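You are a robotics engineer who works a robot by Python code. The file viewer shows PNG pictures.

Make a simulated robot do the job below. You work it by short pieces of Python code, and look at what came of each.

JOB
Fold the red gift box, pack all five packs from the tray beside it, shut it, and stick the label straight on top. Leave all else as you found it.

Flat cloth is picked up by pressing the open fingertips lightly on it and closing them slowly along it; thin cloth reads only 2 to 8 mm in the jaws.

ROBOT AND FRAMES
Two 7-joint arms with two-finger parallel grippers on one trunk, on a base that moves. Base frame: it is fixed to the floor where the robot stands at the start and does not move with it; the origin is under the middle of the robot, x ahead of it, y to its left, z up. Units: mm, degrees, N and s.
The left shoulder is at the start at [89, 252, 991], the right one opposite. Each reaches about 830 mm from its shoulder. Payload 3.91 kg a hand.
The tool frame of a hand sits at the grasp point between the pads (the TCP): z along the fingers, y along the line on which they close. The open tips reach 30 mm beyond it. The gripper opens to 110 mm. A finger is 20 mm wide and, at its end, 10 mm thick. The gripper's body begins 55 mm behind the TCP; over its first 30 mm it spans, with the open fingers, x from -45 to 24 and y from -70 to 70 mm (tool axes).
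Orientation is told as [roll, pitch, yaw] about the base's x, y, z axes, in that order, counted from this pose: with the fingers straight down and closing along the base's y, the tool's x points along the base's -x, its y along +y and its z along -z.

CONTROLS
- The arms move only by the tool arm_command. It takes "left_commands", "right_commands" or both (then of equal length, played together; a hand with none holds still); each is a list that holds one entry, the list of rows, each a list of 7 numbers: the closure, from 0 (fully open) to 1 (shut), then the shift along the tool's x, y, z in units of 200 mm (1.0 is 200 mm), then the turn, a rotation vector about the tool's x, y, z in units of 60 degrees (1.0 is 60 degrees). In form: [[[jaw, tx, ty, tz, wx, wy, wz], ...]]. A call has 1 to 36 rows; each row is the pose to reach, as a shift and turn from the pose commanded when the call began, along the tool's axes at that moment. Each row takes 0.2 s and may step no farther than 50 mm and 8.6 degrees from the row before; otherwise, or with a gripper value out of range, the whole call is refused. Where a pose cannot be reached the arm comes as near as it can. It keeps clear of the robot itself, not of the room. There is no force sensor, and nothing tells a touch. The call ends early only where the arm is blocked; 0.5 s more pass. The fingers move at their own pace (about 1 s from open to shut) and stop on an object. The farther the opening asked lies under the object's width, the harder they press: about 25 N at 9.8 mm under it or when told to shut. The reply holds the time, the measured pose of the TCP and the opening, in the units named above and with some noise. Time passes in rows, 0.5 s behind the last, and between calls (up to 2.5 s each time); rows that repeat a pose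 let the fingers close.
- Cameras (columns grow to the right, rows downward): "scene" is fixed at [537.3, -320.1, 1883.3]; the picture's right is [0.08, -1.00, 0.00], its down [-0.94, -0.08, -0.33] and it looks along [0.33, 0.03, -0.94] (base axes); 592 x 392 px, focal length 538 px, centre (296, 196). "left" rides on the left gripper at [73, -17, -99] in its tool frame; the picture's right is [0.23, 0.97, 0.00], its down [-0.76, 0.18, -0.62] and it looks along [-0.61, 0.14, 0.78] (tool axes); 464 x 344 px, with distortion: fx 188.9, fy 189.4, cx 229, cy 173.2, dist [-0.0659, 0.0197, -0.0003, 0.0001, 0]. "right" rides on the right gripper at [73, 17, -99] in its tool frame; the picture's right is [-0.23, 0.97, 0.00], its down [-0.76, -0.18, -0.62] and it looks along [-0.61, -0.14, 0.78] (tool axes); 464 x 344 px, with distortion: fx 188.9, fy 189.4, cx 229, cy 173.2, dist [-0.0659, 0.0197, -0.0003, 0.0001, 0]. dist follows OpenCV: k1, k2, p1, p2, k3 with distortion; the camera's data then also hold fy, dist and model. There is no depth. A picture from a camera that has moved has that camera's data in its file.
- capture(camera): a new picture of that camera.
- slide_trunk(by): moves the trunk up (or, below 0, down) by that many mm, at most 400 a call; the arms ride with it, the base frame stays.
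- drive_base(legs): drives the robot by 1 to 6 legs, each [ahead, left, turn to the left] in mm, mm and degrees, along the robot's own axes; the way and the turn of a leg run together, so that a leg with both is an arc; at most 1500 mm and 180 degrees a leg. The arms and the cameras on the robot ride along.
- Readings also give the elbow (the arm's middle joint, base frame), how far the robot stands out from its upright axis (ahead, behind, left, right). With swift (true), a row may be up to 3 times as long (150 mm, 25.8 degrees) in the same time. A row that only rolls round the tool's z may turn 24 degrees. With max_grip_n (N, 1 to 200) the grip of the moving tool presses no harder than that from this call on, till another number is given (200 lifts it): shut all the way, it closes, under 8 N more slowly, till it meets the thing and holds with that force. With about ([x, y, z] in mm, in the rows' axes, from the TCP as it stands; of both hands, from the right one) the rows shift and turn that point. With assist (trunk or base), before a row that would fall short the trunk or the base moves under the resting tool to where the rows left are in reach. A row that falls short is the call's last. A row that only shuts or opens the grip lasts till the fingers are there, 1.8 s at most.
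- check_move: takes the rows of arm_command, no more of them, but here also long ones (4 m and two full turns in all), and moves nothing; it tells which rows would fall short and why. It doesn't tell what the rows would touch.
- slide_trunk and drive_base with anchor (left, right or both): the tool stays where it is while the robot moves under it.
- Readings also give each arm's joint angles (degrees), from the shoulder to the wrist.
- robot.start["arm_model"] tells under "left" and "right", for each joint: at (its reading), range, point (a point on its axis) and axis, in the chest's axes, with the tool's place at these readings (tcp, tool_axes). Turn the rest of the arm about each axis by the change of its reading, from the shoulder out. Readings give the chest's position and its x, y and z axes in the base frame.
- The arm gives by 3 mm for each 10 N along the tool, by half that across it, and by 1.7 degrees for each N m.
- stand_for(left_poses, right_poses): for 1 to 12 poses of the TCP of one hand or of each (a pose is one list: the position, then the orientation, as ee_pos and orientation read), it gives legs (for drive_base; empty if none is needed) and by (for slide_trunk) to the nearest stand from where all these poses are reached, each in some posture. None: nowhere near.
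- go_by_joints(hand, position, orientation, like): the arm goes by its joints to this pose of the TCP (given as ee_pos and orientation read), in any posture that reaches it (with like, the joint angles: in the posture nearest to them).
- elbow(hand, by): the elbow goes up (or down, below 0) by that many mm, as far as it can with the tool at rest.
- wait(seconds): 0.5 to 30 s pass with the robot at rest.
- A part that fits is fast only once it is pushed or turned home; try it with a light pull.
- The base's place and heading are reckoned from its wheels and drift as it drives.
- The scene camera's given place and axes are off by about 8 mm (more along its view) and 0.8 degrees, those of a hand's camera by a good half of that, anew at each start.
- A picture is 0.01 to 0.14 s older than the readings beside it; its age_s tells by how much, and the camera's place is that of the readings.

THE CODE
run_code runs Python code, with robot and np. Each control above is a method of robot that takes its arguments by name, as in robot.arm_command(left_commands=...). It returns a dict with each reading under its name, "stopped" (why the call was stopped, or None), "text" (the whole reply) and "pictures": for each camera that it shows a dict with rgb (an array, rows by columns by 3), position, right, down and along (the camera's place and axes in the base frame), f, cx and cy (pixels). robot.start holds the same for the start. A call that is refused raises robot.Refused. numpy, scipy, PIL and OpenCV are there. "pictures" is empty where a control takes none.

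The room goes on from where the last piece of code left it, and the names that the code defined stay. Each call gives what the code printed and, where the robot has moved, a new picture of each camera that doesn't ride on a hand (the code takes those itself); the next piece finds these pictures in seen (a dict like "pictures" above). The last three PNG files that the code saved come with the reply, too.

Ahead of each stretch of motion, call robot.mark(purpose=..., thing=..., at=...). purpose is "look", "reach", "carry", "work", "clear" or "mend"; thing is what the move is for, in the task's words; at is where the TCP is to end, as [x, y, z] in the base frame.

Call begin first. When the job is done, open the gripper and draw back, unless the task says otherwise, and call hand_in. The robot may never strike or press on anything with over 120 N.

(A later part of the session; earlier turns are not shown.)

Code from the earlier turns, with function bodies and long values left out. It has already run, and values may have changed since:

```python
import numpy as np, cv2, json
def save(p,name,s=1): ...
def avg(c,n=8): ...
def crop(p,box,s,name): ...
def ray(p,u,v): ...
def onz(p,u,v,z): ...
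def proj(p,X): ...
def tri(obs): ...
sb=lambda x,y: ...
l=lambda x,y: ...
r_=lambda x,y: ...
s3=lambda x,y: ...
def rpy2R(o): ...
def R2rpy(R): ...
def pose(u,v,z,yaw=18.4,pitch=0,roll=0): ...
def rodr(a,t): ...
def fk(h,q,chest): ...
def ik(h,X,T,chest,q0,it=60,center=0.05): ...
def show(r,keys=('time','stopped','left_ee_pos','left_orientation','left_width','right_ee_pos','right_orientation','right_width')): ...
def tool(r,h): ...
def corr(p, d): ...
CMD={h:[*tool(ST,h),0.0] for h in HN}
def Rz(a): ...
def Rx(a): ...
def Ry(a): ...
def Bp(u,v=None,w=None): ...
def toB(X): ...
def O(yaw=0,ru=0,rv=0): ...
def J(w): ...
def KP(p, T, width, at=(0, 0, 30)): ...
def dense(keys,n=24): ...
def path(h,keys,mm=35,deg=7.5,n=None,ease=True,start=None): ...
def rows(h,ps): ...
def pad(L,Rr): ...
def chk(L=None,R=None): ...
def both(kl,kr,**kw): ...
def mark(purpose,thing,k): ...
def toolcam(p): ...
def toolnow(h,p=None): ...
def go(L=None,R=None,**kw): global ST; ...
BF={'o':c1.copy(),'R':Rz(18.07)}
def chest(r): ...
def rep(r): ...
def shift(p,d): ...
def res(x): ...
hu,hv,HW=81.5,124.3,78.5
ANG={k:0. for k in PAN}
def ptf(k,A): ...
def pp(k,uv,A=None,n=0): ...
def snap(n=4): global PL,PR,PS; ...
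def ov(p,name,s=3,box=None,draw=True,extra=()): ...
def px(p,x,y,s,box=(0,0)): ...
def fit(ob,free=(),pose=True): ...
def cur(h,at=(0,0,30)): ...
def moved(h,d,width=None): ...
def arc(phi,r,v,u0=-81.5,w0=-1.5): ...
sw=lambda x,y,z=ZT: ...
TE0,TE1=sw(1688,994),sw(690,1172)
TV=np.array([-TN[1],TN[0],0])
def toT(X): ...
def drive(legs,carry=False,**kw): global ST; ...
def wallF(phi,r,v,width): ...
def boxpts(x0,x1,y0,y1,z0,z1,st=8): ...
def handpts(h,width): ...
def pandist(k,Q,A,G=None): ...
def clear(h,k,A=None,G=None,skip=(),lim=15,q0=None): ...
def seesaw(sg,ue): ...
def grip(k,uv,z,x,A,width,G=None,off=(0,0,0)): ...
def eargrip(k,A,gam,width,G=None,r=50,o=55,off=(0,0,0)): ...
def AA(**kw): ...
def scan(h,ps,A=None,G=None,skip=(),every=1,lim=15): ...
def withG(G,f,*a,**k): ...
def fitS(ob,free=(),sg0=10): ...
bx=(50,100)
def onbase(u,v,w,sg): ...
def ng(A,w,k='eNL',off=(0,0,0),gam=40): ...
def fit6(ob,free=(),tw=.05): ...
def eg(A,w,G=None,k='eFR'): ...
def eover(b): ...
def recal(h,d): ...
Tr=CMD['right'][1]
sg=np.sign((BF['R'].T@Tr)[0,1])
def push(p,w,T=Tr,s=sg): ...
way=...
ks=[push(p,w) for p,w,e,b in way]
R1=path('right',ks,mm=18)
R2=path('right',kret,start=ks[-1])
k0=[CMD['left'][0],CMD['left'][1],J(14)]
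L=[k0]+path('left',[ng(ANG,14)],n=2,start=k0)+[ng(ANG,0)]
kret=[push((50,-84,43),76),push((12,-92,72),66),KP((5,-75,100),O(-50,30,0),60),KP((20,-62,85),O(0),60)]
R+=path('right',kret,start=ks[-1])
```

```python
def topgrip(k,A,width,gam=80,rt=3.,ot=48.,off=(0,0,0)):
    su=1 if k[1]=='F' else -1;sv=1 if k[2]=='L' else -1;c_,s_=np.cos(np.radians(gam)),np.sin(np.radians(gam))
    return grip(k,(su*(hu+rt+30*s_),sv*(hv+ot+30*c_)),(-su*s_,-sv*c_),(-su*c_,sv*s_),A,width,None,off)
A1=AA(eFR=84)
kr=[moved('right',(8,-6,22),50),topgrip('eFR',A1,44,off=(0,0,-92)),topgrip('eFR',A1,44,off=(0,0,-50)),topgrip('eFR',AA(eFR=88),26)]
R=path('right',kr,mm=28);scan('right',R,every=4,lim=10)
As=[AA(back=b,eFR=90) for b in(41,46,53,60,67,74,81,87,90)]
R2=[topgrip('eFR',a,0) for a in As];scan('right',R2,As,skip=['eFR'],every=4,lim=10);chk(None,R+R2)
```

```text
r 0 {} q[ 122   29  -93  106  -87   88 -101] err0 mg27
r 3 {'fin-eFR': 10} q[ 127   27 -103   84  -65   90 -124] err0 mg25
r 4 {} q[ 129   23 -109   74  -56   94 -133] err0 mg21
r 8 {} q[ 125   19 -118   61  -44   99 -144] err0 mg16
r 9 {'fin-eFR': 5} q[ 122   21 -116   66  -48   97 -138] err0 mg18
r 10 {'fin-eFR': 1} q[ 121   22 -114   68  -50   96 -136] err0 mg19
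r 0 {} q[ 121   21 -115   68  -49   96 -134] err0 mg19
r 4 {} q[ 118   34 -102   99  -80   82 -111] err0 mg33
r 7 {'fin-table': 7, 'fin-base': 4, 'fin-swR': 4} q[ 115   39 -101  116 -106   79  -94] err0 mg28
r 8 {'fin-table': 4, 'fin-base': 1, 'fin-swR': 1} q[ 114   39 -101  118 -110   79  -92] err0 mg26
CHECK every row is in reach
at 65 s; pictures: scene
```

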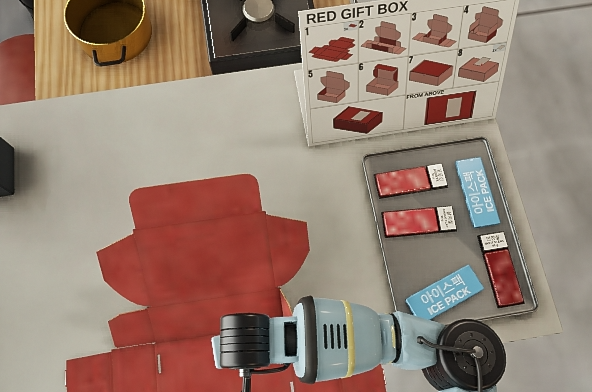

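```python
def rel(k,pose,A=None):
    R,t=ptf(k,A or ANG);return (R.T@(toB(pose[0])-t),R.T@BF['R'].T@pose[1])
def absp(k,g,A,width):
    R,t=ptf(k,A);return [Bp(R@g[0]+t),BF['R']@R@g[1],J(width)]
mark('reach','far right ear of the box',R2[0]);go(None,R+[R2[0]])
mark('work','back wall of the box',R2[-1])
R=R2[1:];L=[CMD['left']]*len(R)
for d in(6,16,22):
    R.append([R2[-1][0]+BF['R'][:,0]*d,R2[-1][1],1.]);L.append(moved('left',(d,0,0)))
go(L,R);BF['o']=Bp(22,0,0);ANG.update(back=90,eFR=90,lid=0);snap()
ov(PS,'scene.png',3,(50,100,450,392));ov(PR,'right.png',2.5);ov(PL,'left.png',2.5)
```

```text
t 68.2 rows 12
left tip [-112.6  142.9   -1.7] dev [ 0.3 -1.1 -0.3] cam [ 1.6 -1.9 -0.3] fk [ 0.7 -0.8 -0.3] ang [ 0.2 -0.4 -0.4] w 2.3 q [  62   68 -100  126   71   39   54]
right tip [  52.5 -125.6   42.1] dev [0.2 0.1 3.9] cam [ 0.2 -0.6  2.8] fk [-0.3  0.2  2.6] ang [ 0.2  0.  -0.1] w 2.5 q [ 114   24  -99   68  -60  103 -129]
t 70.8 rows 11
left tip [-89.8 144.3  -1.1] dev [0.9 0.3 0.5] cam [ 0.8 -0.8 -0.4] fk [ 1.  -0.1 -1. ] ang [ 0.3 -0.1 -0. ] w 2.3 q [ 64  67 -98 124  73  38  56]
right tip [  52.3 -123.9    6.4] dev [-3.1  1.7  3.5] cam [-1.5  1.3  1.2] fk [-2.3  1.7  1.7] ang [0.2 0.3 0.5] w 2.5 q [ 121   37 -108  114 -106   73  -94]
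at 71 s; pictures: scene, scene.png, right.png, left.png
```

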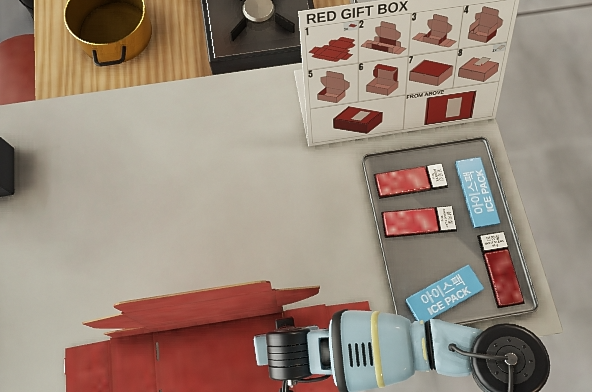

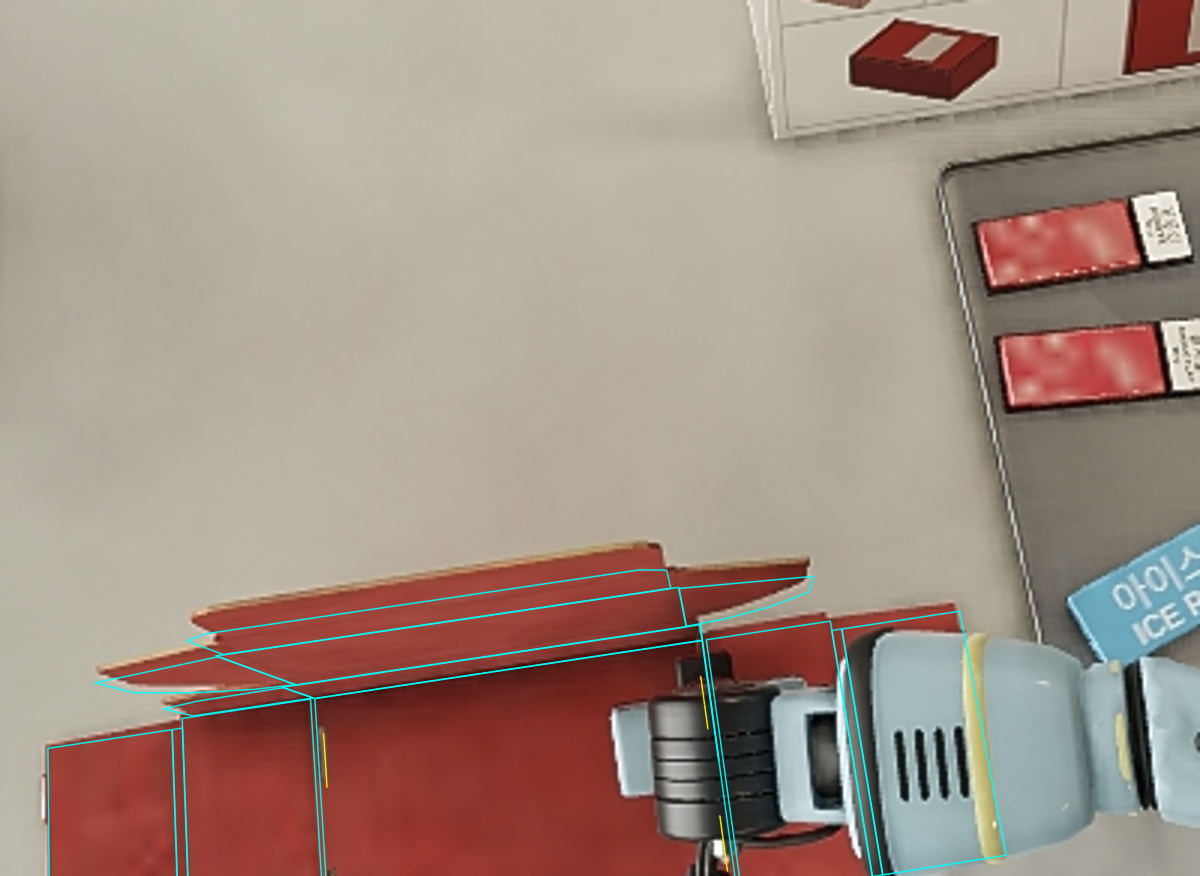

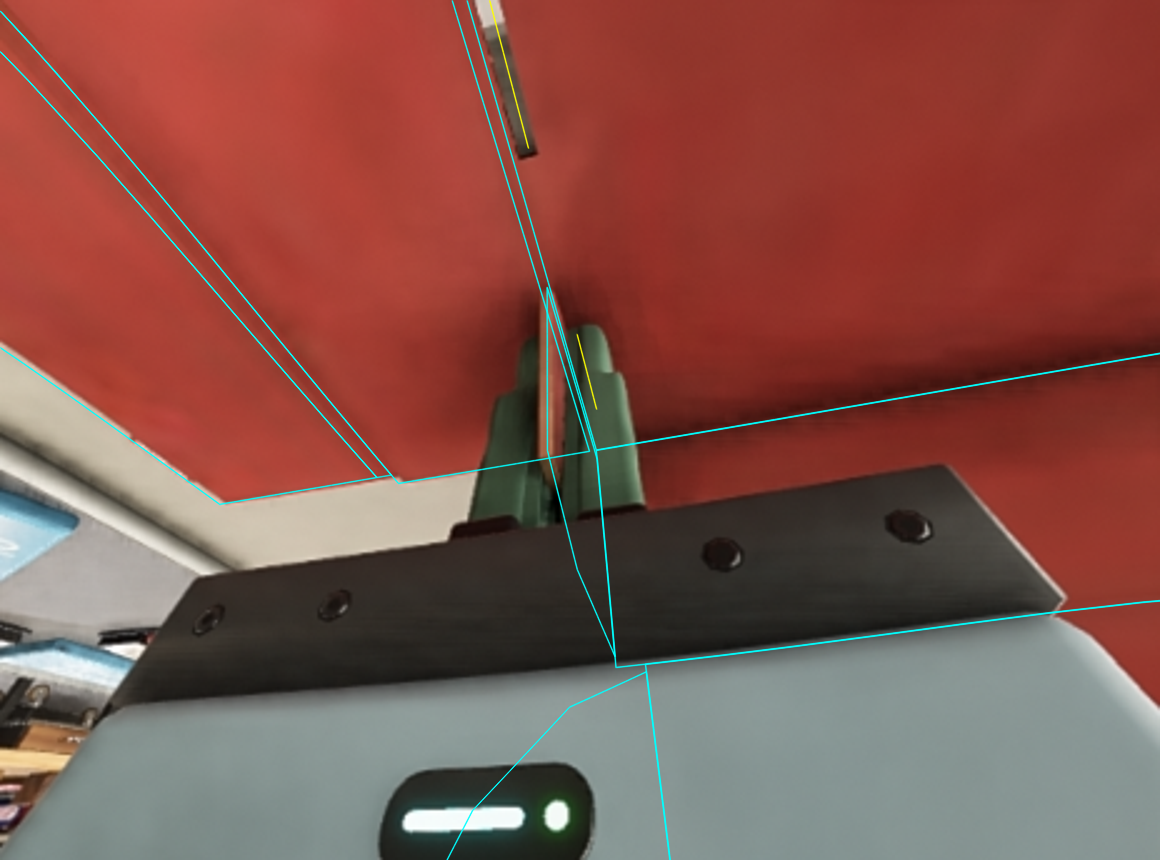

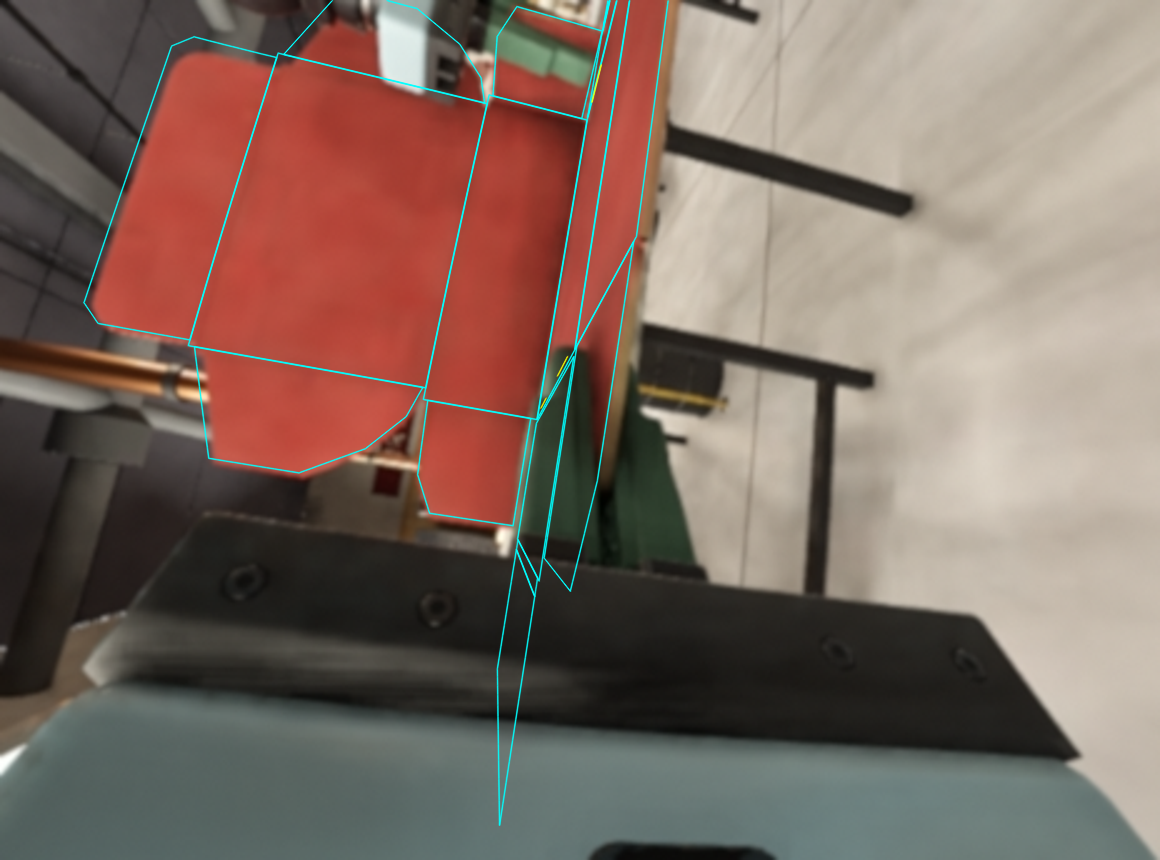

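```python
ANG.update(back=88.5,lid=-1)
gL=rel('eNL',CMD['left']);print(gL[0],gL[1].round(2))
def eo2(b): return -np.clip((b-100)*.8,0,44)
bs=list(np.linspace(0,100,14)[1:])+[106,112,118,124,130,136,142,148,154,160]
Af=[AA(front=b,eNL=eo2(b)) for b in bs]
Lf=[absp('eNL',gL,a,0) for a in Af]
scan('left',Lf,Af,skip=['eNL'],every=4,lim=14)
print([clear('right',moved('right',(0,0,-4)),a,skip=['eFR','base','swR'],lim=14) for a in Af[9::3]])
chk(Lf,None)
```

```text
[-133.4  165.8   -1.5] [[-0.7  0.   0.7]
 [-0.7  0.  -0.7]
 [ 0.  -1.   0. ]]
l 0 {'fin-front': 13} q[ 61  69 -93 128  81  30  55] err0 mg16
l 1 {'fin-front': 13} q[ 60  71 -88 132  93  23  50] err0 mg12
l 2 {'fin-front': 13} q[ 63  73 -87 135 113  17  40] err0 mg9
l 3 {'fin-front': 13} q[  83   73 -104  137  131   17   34] err0 mg7
l 4 {'fin-front': 13} q[ 107   71 -126  138  141   17   36] err0 mg6
l 5 {'fin-front': 13} q[ 122   67 -138  138  152   15   38] err0 mg6
l 6 {'fin-front': 13} q[ 133   63 -146  137  158   12   44] err0 mg1
l 7 {'fin-front': 13} q[ 138   59 -147  134  160    5   53] err7 mg0
l 8 {'fin-front': 13} q[ 111   68 -111  132   86  -23  130] err0 mg12
l 9 {'fin-front': 13} q[ 106   67 -102  129   98  -31  126] err0 mg15
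l 10 {'fin-front': 13} q[103  64 -97 124 106 -39 125] err0 mg20
l 11 {'fin-front': 13} q[101  62 -92 120 112 -46 126] err0 mg24
l 12 {'fin-front': 13} q[ 99  59 -89 114 117 -53 127] err0 mg30
l 13 {'fin-front': 13} q[ 99  58 -89 114 118 -54 134] err0 mg30
l 14 {'fin-front': 12} q[105  57 -95 113 121 -53 140] err0 mg31
l 15 {'fin-front': 12} q[ 116   55 -109  112  128  -49  143] err0 mg29
l 16 {'fin-front': 12} q[ 124   52 -118  110  134  -47  147] err0 mg25
l 17 {'fin-front': 12} q[ 128   48 -124  109  139  -46  151] err0 mg21
l 18 {'fin-front': 12} q[ 132   44 -129  107  144  -47  155] err0 mg17
l 19 {'fin-front': 11} q[ 135   40 -133  105  148  -48  159] err0 mg13
l 20 {'fin-front': 11} q[ 136   36 -136  102  153  -51  163] err0 mg9
l 21 {'fin-front': 11, 'cam-eFL': 12, 'cam-wL': 6} q[ 137   31 -139   98  157  -54  167] err0 mg5
l 22 {'fin-front': 11, 'cam-eFL': 0, 'cam-wL': 5} q[ 134   29 -138   93  159  -61  169] err0 mg3
["{'fin-table': 0, 'body-eFR': 10}", "{'fin-table': 0, 'body-eFR': 10}", "{'fin-table': 0, 'body-eFR': 10}", "{'fin-table': 0, 'body-eFR': 10}", "{'fin-table': 0, 'body-eFR': 10}"]
CHECK every row is in reach
at 71 s; pictures: scene
```

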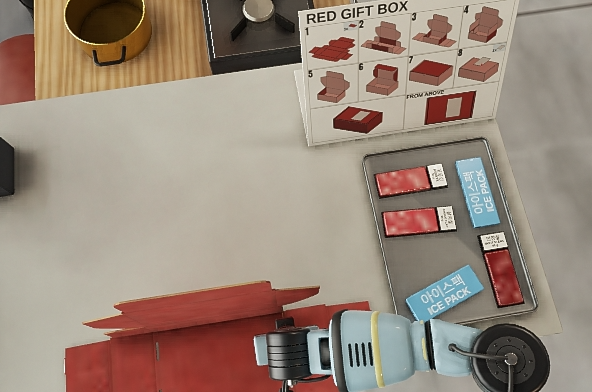

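```python
bs=list(np.linspace(0,100,14)[1:])+[106,112,118,124,130,136,142,148,154,154,148,142,136,130,124,118,112,106,100,94,88]
Af=[AA(front=b,eNL=eo2(b)) for b in bs]
L=[absp('eNL',gL,a,0) for a in Af]+[absp('eNL',gL,Af[-1],36)]
R=path('right',[moved('right',(0,0,-6))],n=3)
mark('work','front wall of the box',L[21]);go(L,R);ANG.update(front=88,eNL=0);snap()
ov(PS,'scene.png',3,(50,100,450,392));ov(PR,'right.png',2.5);ov(PL,'left.png',2.5)
```

```text
t 81.5 rows 35
left tip [-80.5 143.9  31.3] dev [ 3.6 -0.3  0.2] cam [ 3.  -0.3 -0.8] fk [ 4.5 -0.2  0.4] ang [ 0.1  0.1 -0.1] w 35.3 q [ 120   60 -117  121  119  -33  118]
right tip [  34.7 -124.2    2.6] dev [0.5 1.6 5.5] cam [0.2 1.8 4. ] fk [1.  1.6 5.9] ang [ 0.  -1.3  0. ] w 2.3 q [ 120   37 -109  114 -108   72  -93]
at 82 s; pictures: scene, scene.png, right.png, left.png
```

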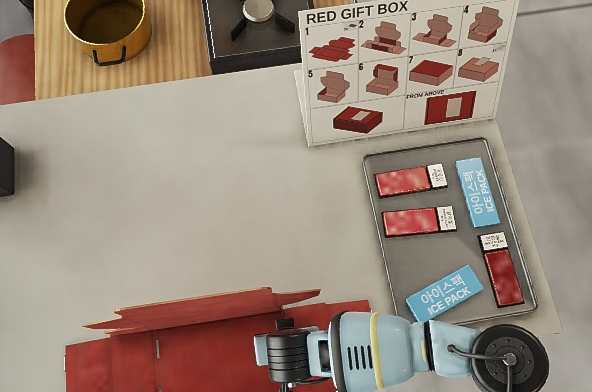

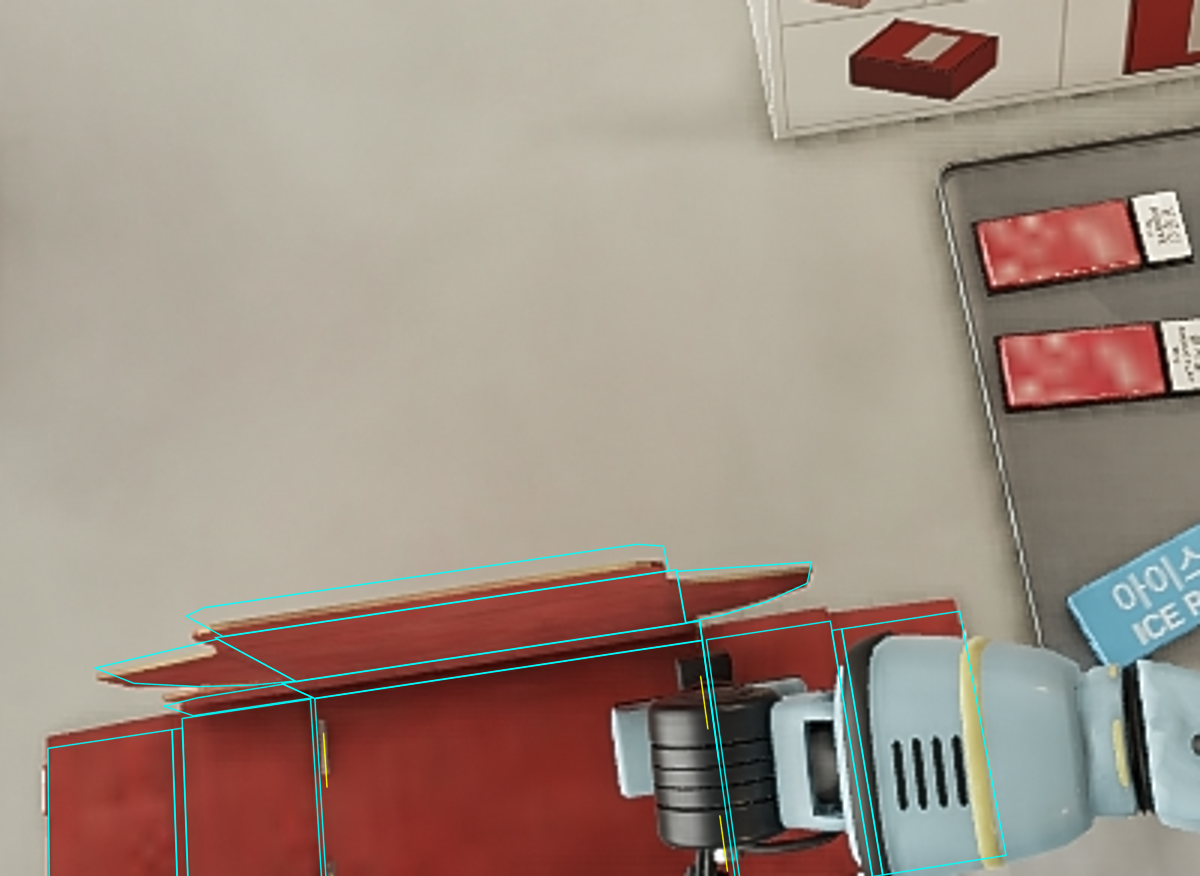

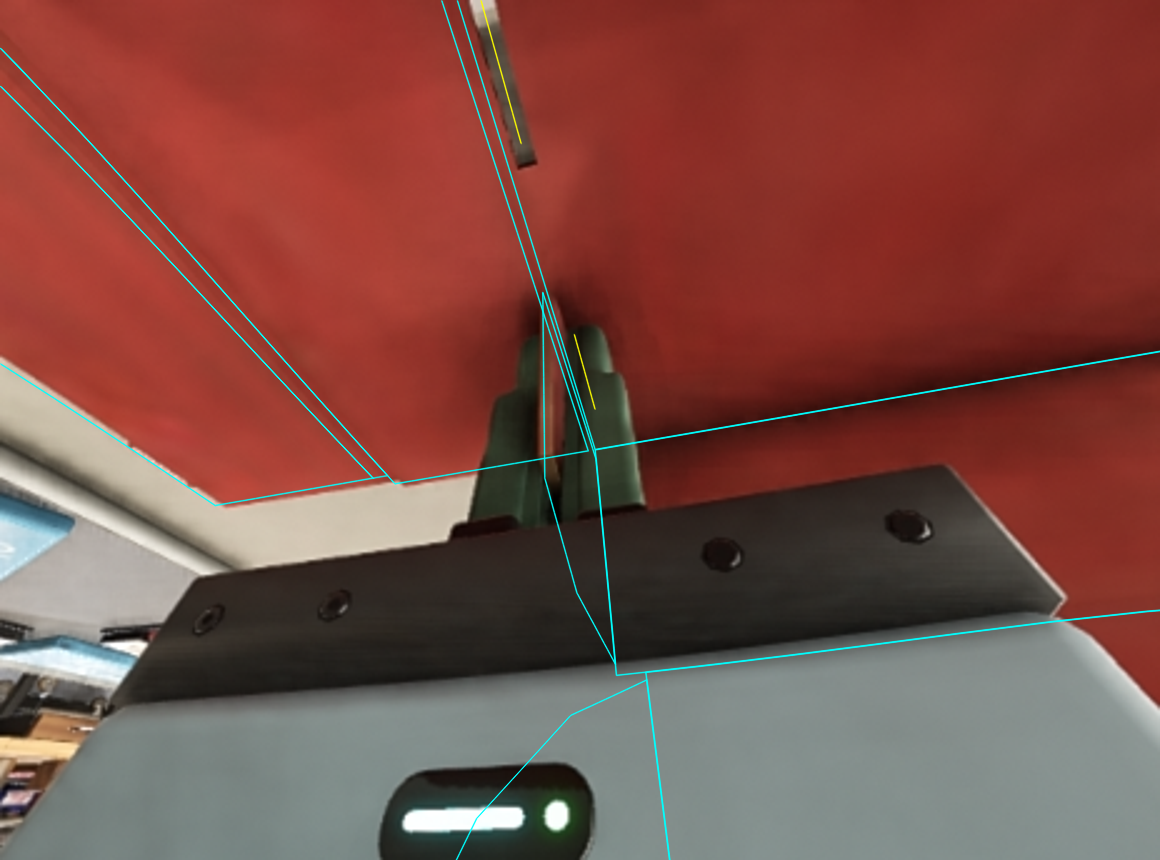

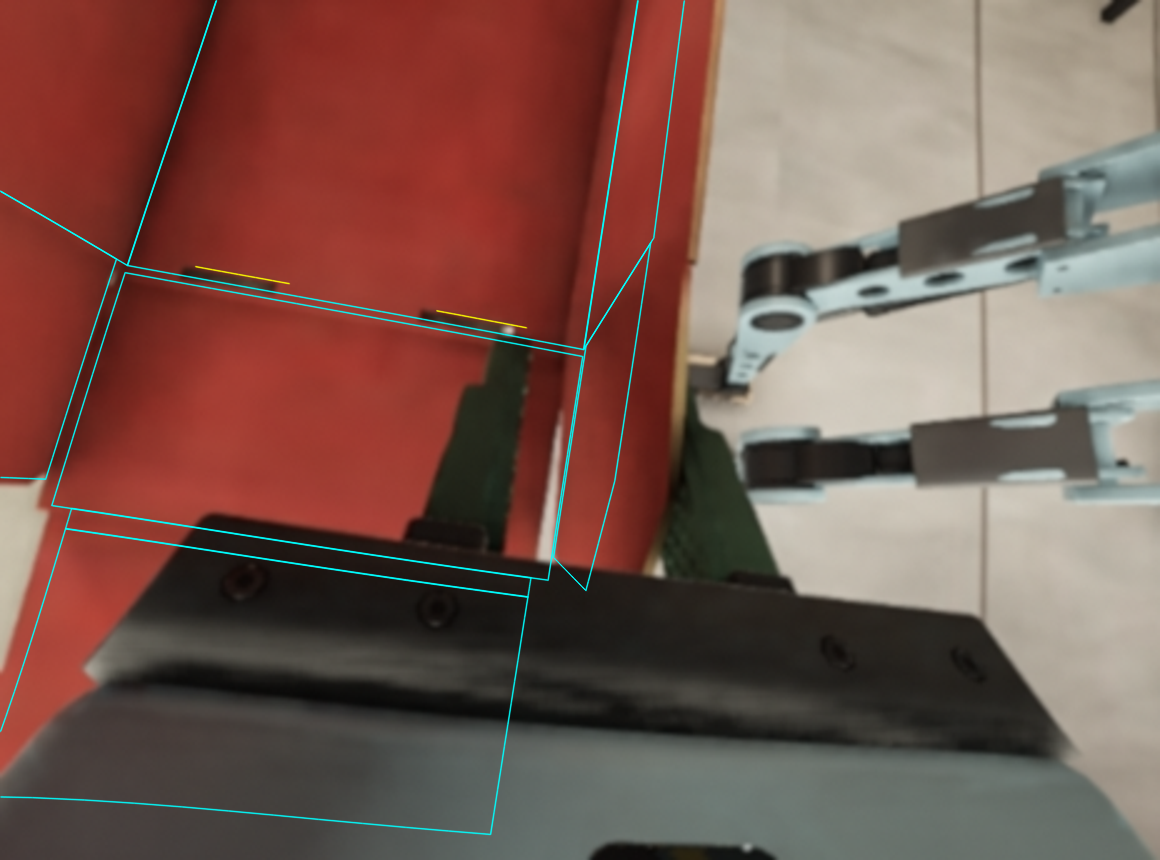

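```python
ANG.update(front=75)
fit([('base',(59.4,120.2),px(PL,183,273,2.5)),('base',(26.3,120.2),px(PL,277,288,2.5)),('base',(-26.3,120.2),px(PL,421,316,2.5)),('swL',(hu,208),px(PL,38,508,2.5)),('front',(-160,hv),px(PL,689,263,2.5)),('front',(-160,40),px(PL,716,0,2.5))[:0] or ('iwL',(75.5,292),px(PS,48,737,3,bx)),
('base',(-26.3,-120.2),px(PR,527,165,2.5)),('iwR',(75.5,-292),px(PR,219,506,2.5)),('swR',(hu,-208),px(PR,397,486,2.5)),('iwR',(75.5,-292),px(PS,955,600,3,bx)),('wL',(288,186.7),px(PS,96,679,3,bx)),('wR',(288,-186.7),px(PS,812,571,3,bx))],['front','back'])
ov(PL,'left.png',3.3)
```

```text
moved [3.6 1.6 0. ] turn -0.21 o [ 559.  -185.5  803.2] yaw 12.54 {'front': np.float64(78.4), 'back': np.float64(91.0)} res [-0.3 -2.2 -0.1 -1.2  1.2 -1.4 -1.  -0.4  0.3 -1.7 -0.9  1.2  2.1 -3.4  1.   0.6  1.5  0.2  0.5  2.4 -1.4 -0.6 -0.5  0.8]
at 82 s; pictures: left.png
```

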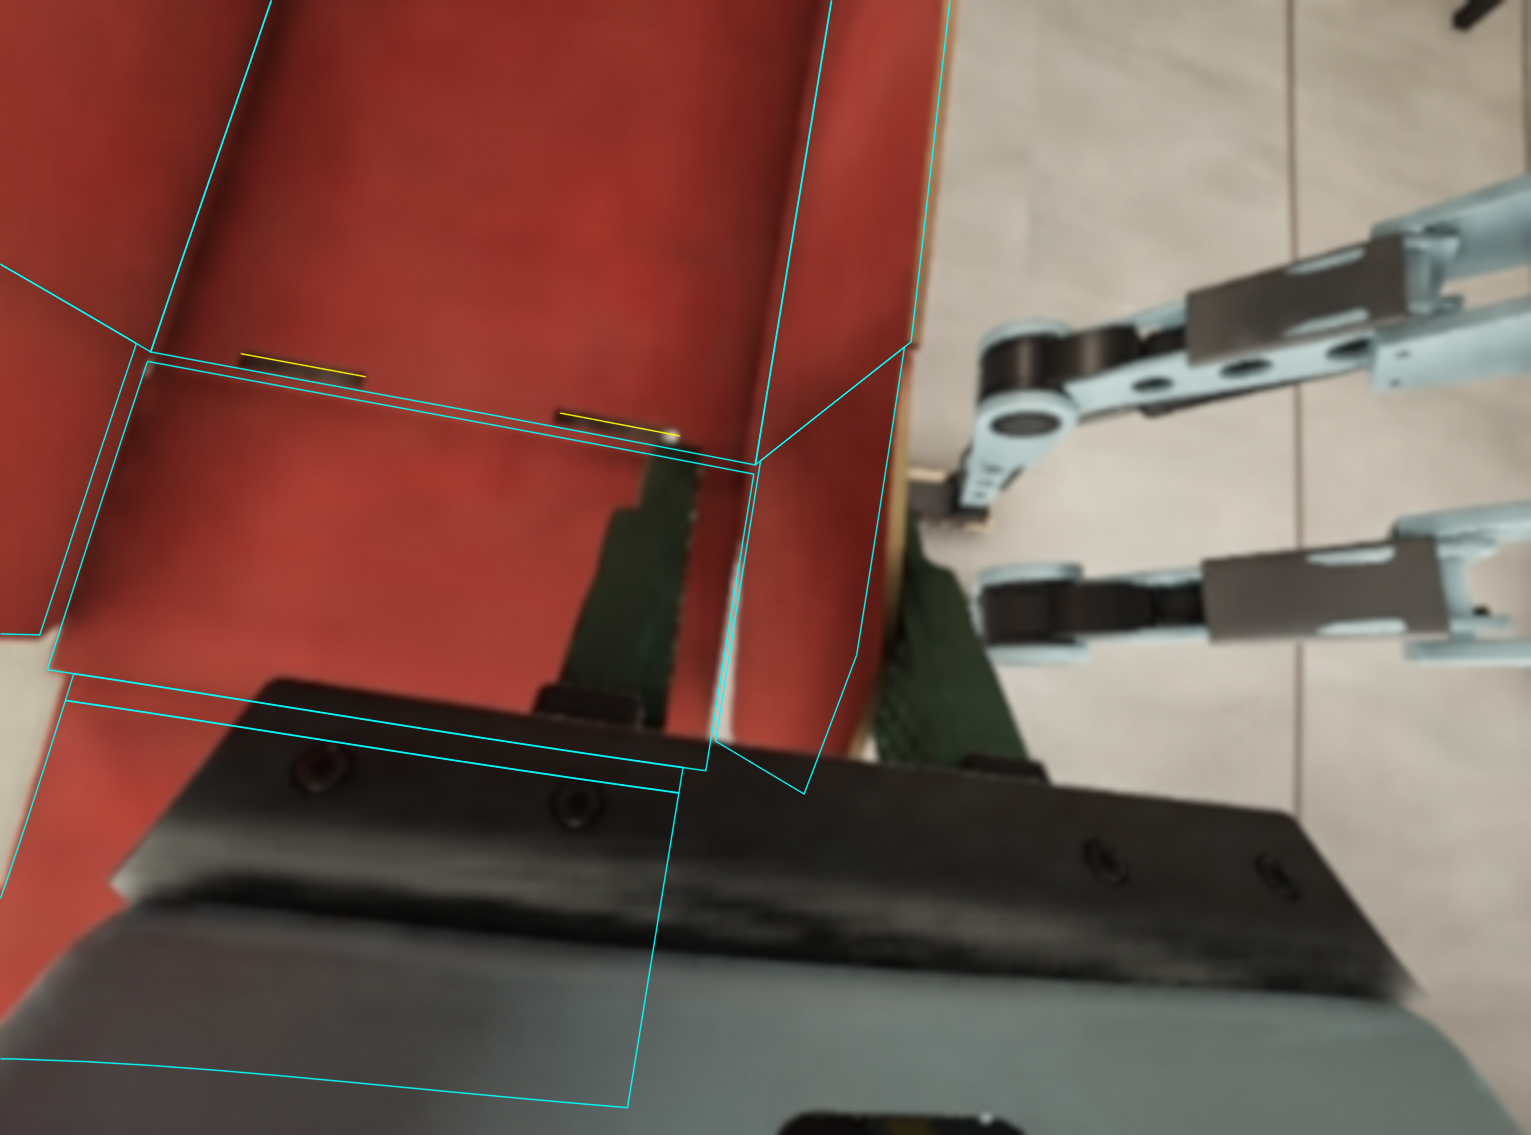

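```python
recal('left',(1.5,0,0))
Tl=O(-90,-46,0);print((BF['R'].T@Tl).round(2),(BF['R'].T@CMD['left'][1]).round(2))
Tl=BF['R']@np.array([[0,-1,0],[-np.sin(np.radians(44)),0,-np.cos(np.radians(44))],[np.cos(np.radians(44)),0,-np.sin(np.radians(44))]]);print(np.linalg.det(Tl))
def pushL(p,w,s,T=None): return KP(p,Tl if T is None else T,w,(0,s*w/2,30))
k=pushL((-112,180,32),44,1)
L=path('left',[k],mm=20)
mark('reach','near left ear of the box',L[-1]);go(L);snap()
ov(PL,'left.png',3.3)
```

```text
[[-0.   1.   0. ]
 [ 0.7  0.  -0.7]
 [-0.7 -0.  -0.7]] [[-0.  -1.   0. ]
 [-0.7 -0.  -0.7]
 [ 0.7 -0.  -0.7]]
1.0
t 82.7 rows 3
left tip [-91.4 180.7  32.6] dev [-1.4  0.8  0.5] cam [-1.7  1.  -1.6] fk [-0.4  0.4  0.2] ang [-0.3 -0.3 -0.3] w 46.5 q [ 119   66 -115  119  124  -40  111]
right tip [  31.6 -125.6    2.6] dev [0.6 1.6 5.5] cam [0.2 1.8 4. ] fk [1.1 1.6 5.9] ang [ 0.  -1.3  0.1] w 2.3 q [ 120   37 -109  114 -108   72  -93]
at 83 s; pictures: scene, left.png
```

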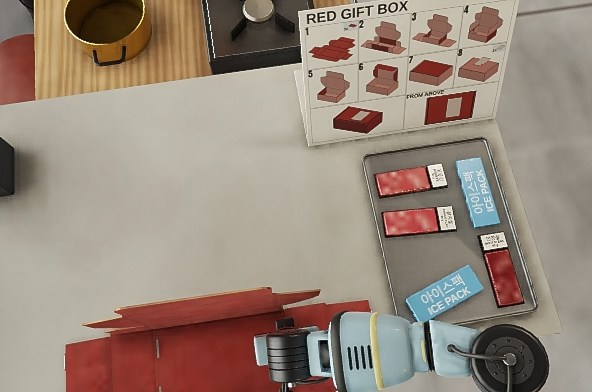

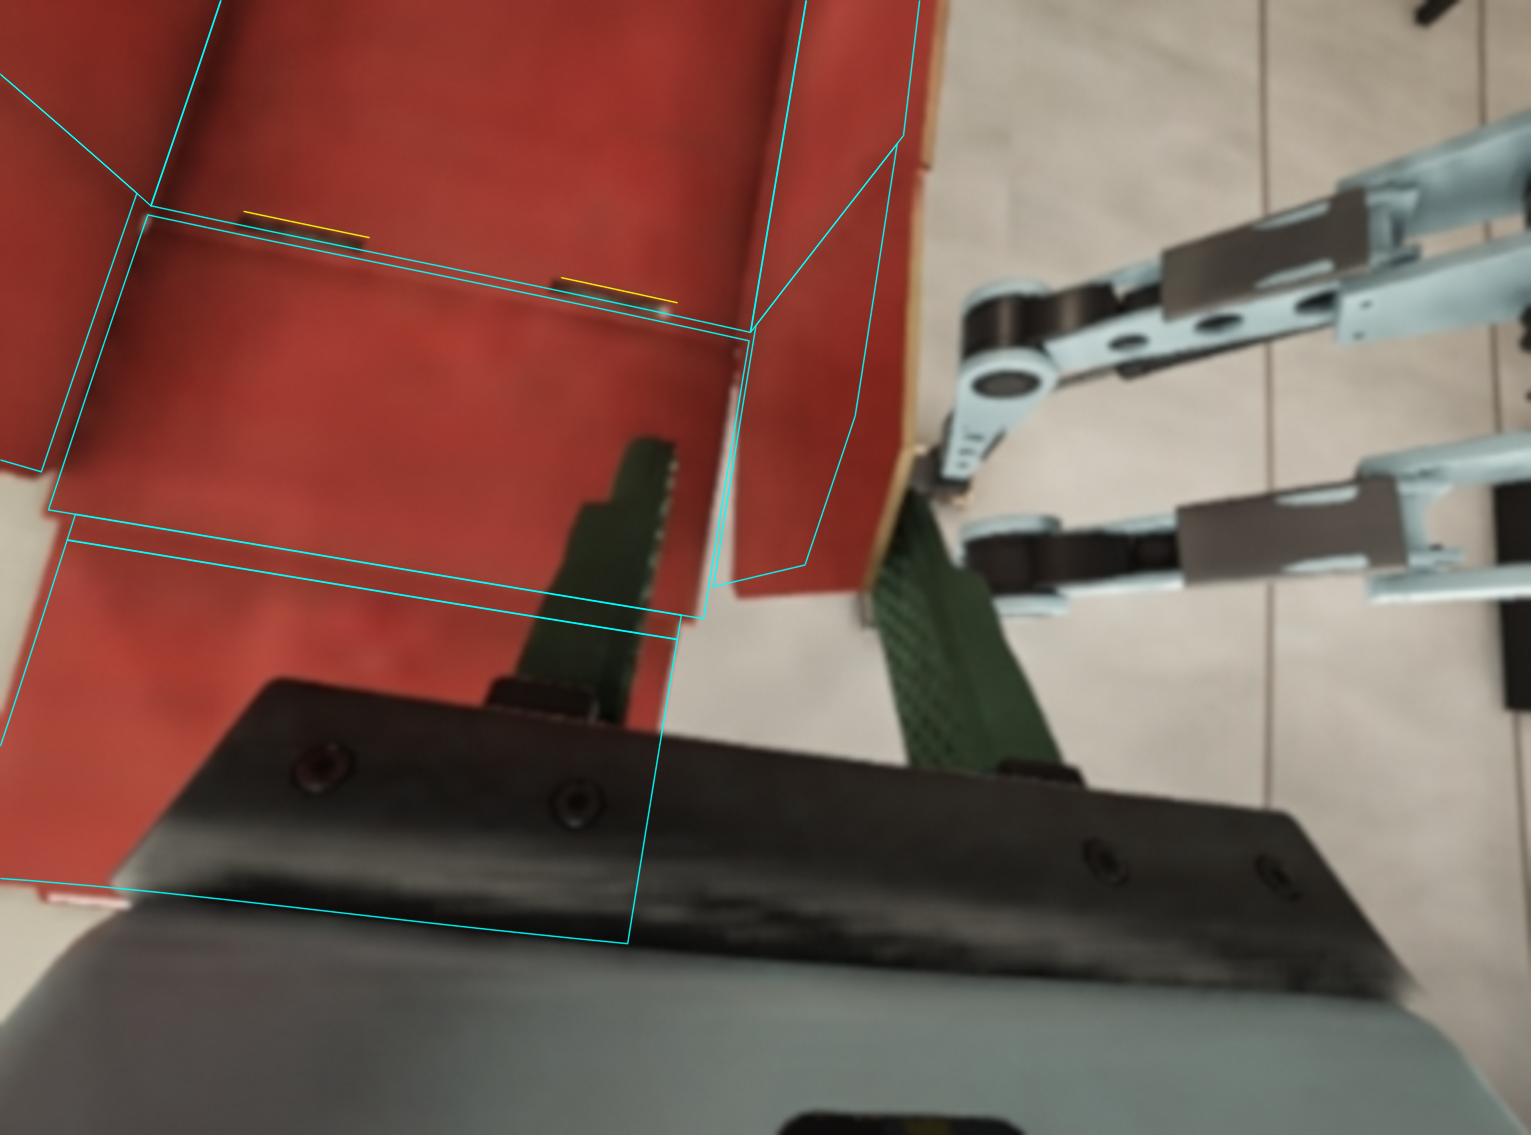

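```python
ANG.update(front=75,eNL=-8)
def cmin(h,k,A,skip=()):
    d=eval(clear(h,k,A,skip=skip,lim=40));return min(d.values()) if d else 40
wayN=[((-95,183,32),80,0),((-58,178,31),90,30),((-39,160,30),87,60),((-30,133,30),78,90),((-34,105,30),72,120),((-51,85,30),68,145),((-73,73,30),64,168)]
for p,b,e in wayN: print(p,clear('left',pushL(p,44,1),AA(front=b,eNL=e),lim=14))
def tipat(e,uh=83,rad=54,gap=13):
    a=np.radians(e);return (uh-rad*np.sin(a)+gap*np.cos(a),hv+rad*np.cos(a)+gap*np.sin(a),34)
import itertools
for e in(0,30,60,90,120,145,166):
    A=AA(eFL=e,eNL=82,back=90);best=[]
    for yw,ru,rv in itertools.product((90,60,30),(-46,-35,-25,-10),(0,-15,-30,-40)):
        best.append((cmin('left',KP(tipat(e),O(yw,ru,rv),0),A,skip=['eFL','back']),yw,ru,rv))
    best.sort(reverse=True);print(e,np.round(tipat(e)),[b for b in best if b[0]>=10][:14])
```

```text
(-95, 183, 32) {'fin-eNL': 0}
(-58, 178, 31) {'fin-eNL': 0}
(-39, 160, 30) {'fin-eNL': 0}
(-30, 133, 30) {'fin-eNL': 0}
(-34, 105, 30) {'fin-eNL': 0}
(-51, 85, 30) {'fin-eNL': 0}
(-73, 73, 30) {'fin-front': 9, 'fin-eNL': 0}
0 [ 96. 178.  34.] [(27, 60, -46, -15), (26, 90, -35, -30), (23, 90, -35, -40), (23, 30, -46, 0), (22, 90, -46, -30), (17, 90, -46, 0), (17, 60, -35, -15), (17, 30, -46, -40), (15, 60, -46, -30), (15, 30, -46, -30), (14, 60, -46, -40), (13, 90, -25, -30), (13, 90, -46, -15), (13, 30, -35, 0)]
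30 [ 67. 178.  34.] [(26, 60, -35, -40), (24, 90, -46, -15), (24, 60, -46, 0), (23, 90, -35, -40), (23, 30, -46, -30), (22, 90, -46, -30), (21, 90, -35, -30), (20, 60, -25, -40), (20, 60, -46, -30), (20, 30, -35, -40), (19, 90, -25, -40), (19, 90, -35, -15), (19, 30, -25, -40), (17, 90, -10, -40)]
60 [ 43. 163.  34.] [(26, 60, -25, -40), (26, 60, -35, -40), (24, 90, -25, -40), (24, 90, -46, -15), (24, 60, -10, -40), (24, 30, -25, -40), (24, 30, -35, -40), (23, 90, -35, -30), (23, 90, -35, -40), (23, 60, -35, -30), (23, 30, -25, -30), (22, 90, -46, -30), (22, 30, -35, -30), (22, 30, -46, -30)]
90 [ 29. 137.  34.] [(26, 30, -25, -30), (25, 30, -35, -30), (25, 30, -46, -30), (22, 30, -35, -40), (21, 90, -46, -30), (20, 60, -35, -40), (20, 60, -46, -30), (19, 60, -25, -30), (18, 90, -35, -30), (18, 60, -35, -30), (18, 30, -10, -30), (17, 60, -25, -40), (17, 30, -46, -40), (16, 30, -25, -40)]
120 [ 30. 109.  34.] [(21, 30, -46, -30), (15, 30, -35, -30), (15, 30, -46, -40), (13, 90, -46, -30), (11, 60, -35, -30), (11, 60, -46, -40), (11, 30, -25, -30)]
145 [41. 88. 34.] [(15, 30, -46, -30)]
166 [57. 75. 34.] []
at 83 s; pictures: none, as the robot has not moved
```

```python
def tipN(e,b,rad=54,gap=13,w=31):
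    a=np.radians(e);uh=-83-w*np.tan(np.radians(90-b));return (uh+rad*np.sin(a)-gap*np.cos(a),hv+rad*np.cos(a)+gap*np.sin(a),w)
cands=list(itertools.product((90,75,60,45),(-52,-46,-38),(0,-15,-25,-35)))
sc={c_:min(cmin('left',KP(tipat(e),O(*c_),0),AA(eFL=e,back=90),skip=['eFL','back']) for e in(0,60,120,145,164)) for c_ in cands}
print(sorted(sc.items(),key=lambda a:-a[1])[:8])
sc={c_:min(cmin('left',KP(tipN(e,b),O(*c_),0),AA(eNL=e,front=b,eFL=85),skip=['eNL','front']) for e,b in((0,80),(60,87),(90,78),(120,72),(168,64))) for c_ in itertools.product((90,75,60),(-46,-30,-15),(0,-15,-25,15))}
print(sorted(sc.items(),key=lambda a:-a[1])[:8])
```

```text
[((45, -38, -35), 5), ((45, -46, -35), 1), ((90, -52, 0), 0), ((90, -52, -15), 0), ((90, -52, -25), 0), ((90, -52, -35), 0), ((90, -46, 0), 0), ((90, -46, -15), 0)]
[((75, -30, 0), 25), ((75, -15, 0), 25), ((90, -30, 0), 24), ((90, -15, -15), 24), ((75, -15, -15), 24), ((60, -30, 0), 24), ((60, -15, -15), 24), ((90, -15, 0), 23)]
at 83 s; pictures: none, as the robot has not moved
```

```python
for c_ in[(45,-38,-35),(30,-35,-35),(15,-30,-35),(45,-25,-40),(30,-45,-35),(90,-20,-40),(0,-40,-35),(20,-40,-30)]:
    print(c_,[clear('left',KP(tipat(e),O(*c_),0),AA(eFL=e,back=90),skip=['eFL','back'],lim=14) for e in(0,60,120,145,164)])
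```

```text
(45, -38, -35) ["{'body-wL': 8}", '{}', '{}', '{}', "{'body-lid': 5, 'body-wL': 5}"]
(30, -35, -35) ["{'body-wL': 2}", '{}', '{}', '{}', '{}']
(15, -30, -35) ["{'body-wL': 0}", '{}', "{'cam-eNL': 6}", "{'cam-front': 5, 'cam-eNL': 5}", '{}']
(45, -25, -40) ["{'body-wL': 0}", '{}', "{'body-eNL': 13}", '{}', '{}']
(30, -45, -35) ['{}', '{}', "{'cam-eNL': 14}", '{}', '{}']
(90, -20, -40) ["{'body-wL': 2}", '{}', "{'body-front': 1, 'body-eNL': 0}", "{'body-front': 5, 'body-eNL': 7}", '{}']
(0, -40, -35) ["{'body-wL': 10}", '{}', "{'cam-eNL': 0}", "{'cam-eNL': 5}", '{}']
(20, -40, -30) ["{'body-wL': 3}", '{}', '{}', '{}', '{}']
at 83 s; pictures: none, as the robot has not moved
```

```python
ANG.update(back=90,lid=0)
k_in=[KP((-90,220,42),Tl,30),KP((60,226,42),O(76,-47,-2),0),KP((103,214,37),O(70,-47,-3),0)]
es=(0,30,60,90,120,145,163);ors=[(68,-47,-4),(62,-46,-10),(54,-46,-17),(45,-45,-24),(37,-45,-30),(32,-45,-34),(30,-45,-35)]
k_sw=[KP(tipat(e),O(*o),0) for e,o in zip(es,ors)]
k_out=[KP((38,78,42),O(30,-45,-34),0),KP((-6,95,58),O(36,-42,-28),0)]
P1=path('left',k_in,mm=36);P2=path('left',k_sw,mm=19,start=k_in[-1]);P3=path('left',k_out,mm=25,start=k_sw[-1])
print(len(P1),len(P2),len(P3))
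scan('left',P1,every=20,lim=12)
scan('left',k_sw,[AA(eFL=e) for e in es],skip=['eFL'],lim=12,every=6)
scan('left',P3,AA(eFL=88),lim=12,every=6)
chk(P1+P2+P3,None)
```

```text
8 13 4
l 0 {'fin-eNL': 1} q[ 108   69 -101  119  120  -46  112] err0 mg25
l 6 {'fin-eFL': 12} q[ 90  44 -65  76 114 -72  85] err0 mg43
l 7 {'fin-eFL': 12} q[ 90  40 -62  71 112 -74  82] err0 mg41
l 0 {'cam-wL': 11} q[101  42 -85  77 124 -60  79] err0 mg40
l 3 {'body-wL': 10} q[ 89  54 -77 109  94 -39  71] err0 mg35
l 6 {} q[ 87  46 -77 109  73 -33  67] err0 mg35
l 0 {'fin-eFL': 0} q[ 110   46 -106  112   71  -18   81] err0 mg32
l 1 {'fin-eFL': 0} q[106  50 -99 116  71 -25  84] err0 mg28
l 2 {'fin-eFL': 7} q[103  53 -94 121  71 -31  88] err0 mg23
l 3 {} q[101  54 -90 123  72 -35  90] err0 mg21
CHECK every row is in reach
at 83 s; pictures: scene
```

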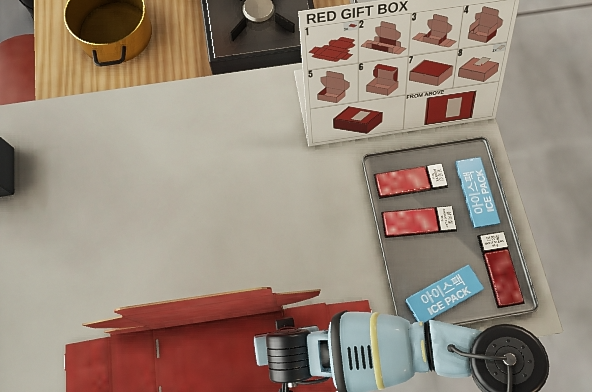

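```python
mark('work','far left ear of the box',k_sw[-1]);go(P1+P2+P3);ANG.update(eFL=88);snap()
ov(PS,'scene.png',3,(50,100,450,392));ov(PL,'left.png',3)
```

```text
t 88.2 rows 25
left tip [-6.5 93.  59.8] dev [-0.4 -2.   1.8] cam [ 0.8 -3.9  0. ] fk [ 1.1 -2.3  0.8] ang [ 0.3 -0.2 -0.4] w 0.1 q [ 118   52 -110  123   70  -24   97]
right tip [  30.2 -126.8    2.3] dev [-0.5  0.5  5.3] cam [0.8 0.2 3.9] fk [ 0.5 -0.3  5. ] ang [ 0.  -0.5 -0.4] w 2.3 q [ 120   37 -108  114 -107   73  -93]
at 88 s; pictures: scene, scene.png, left.png
```

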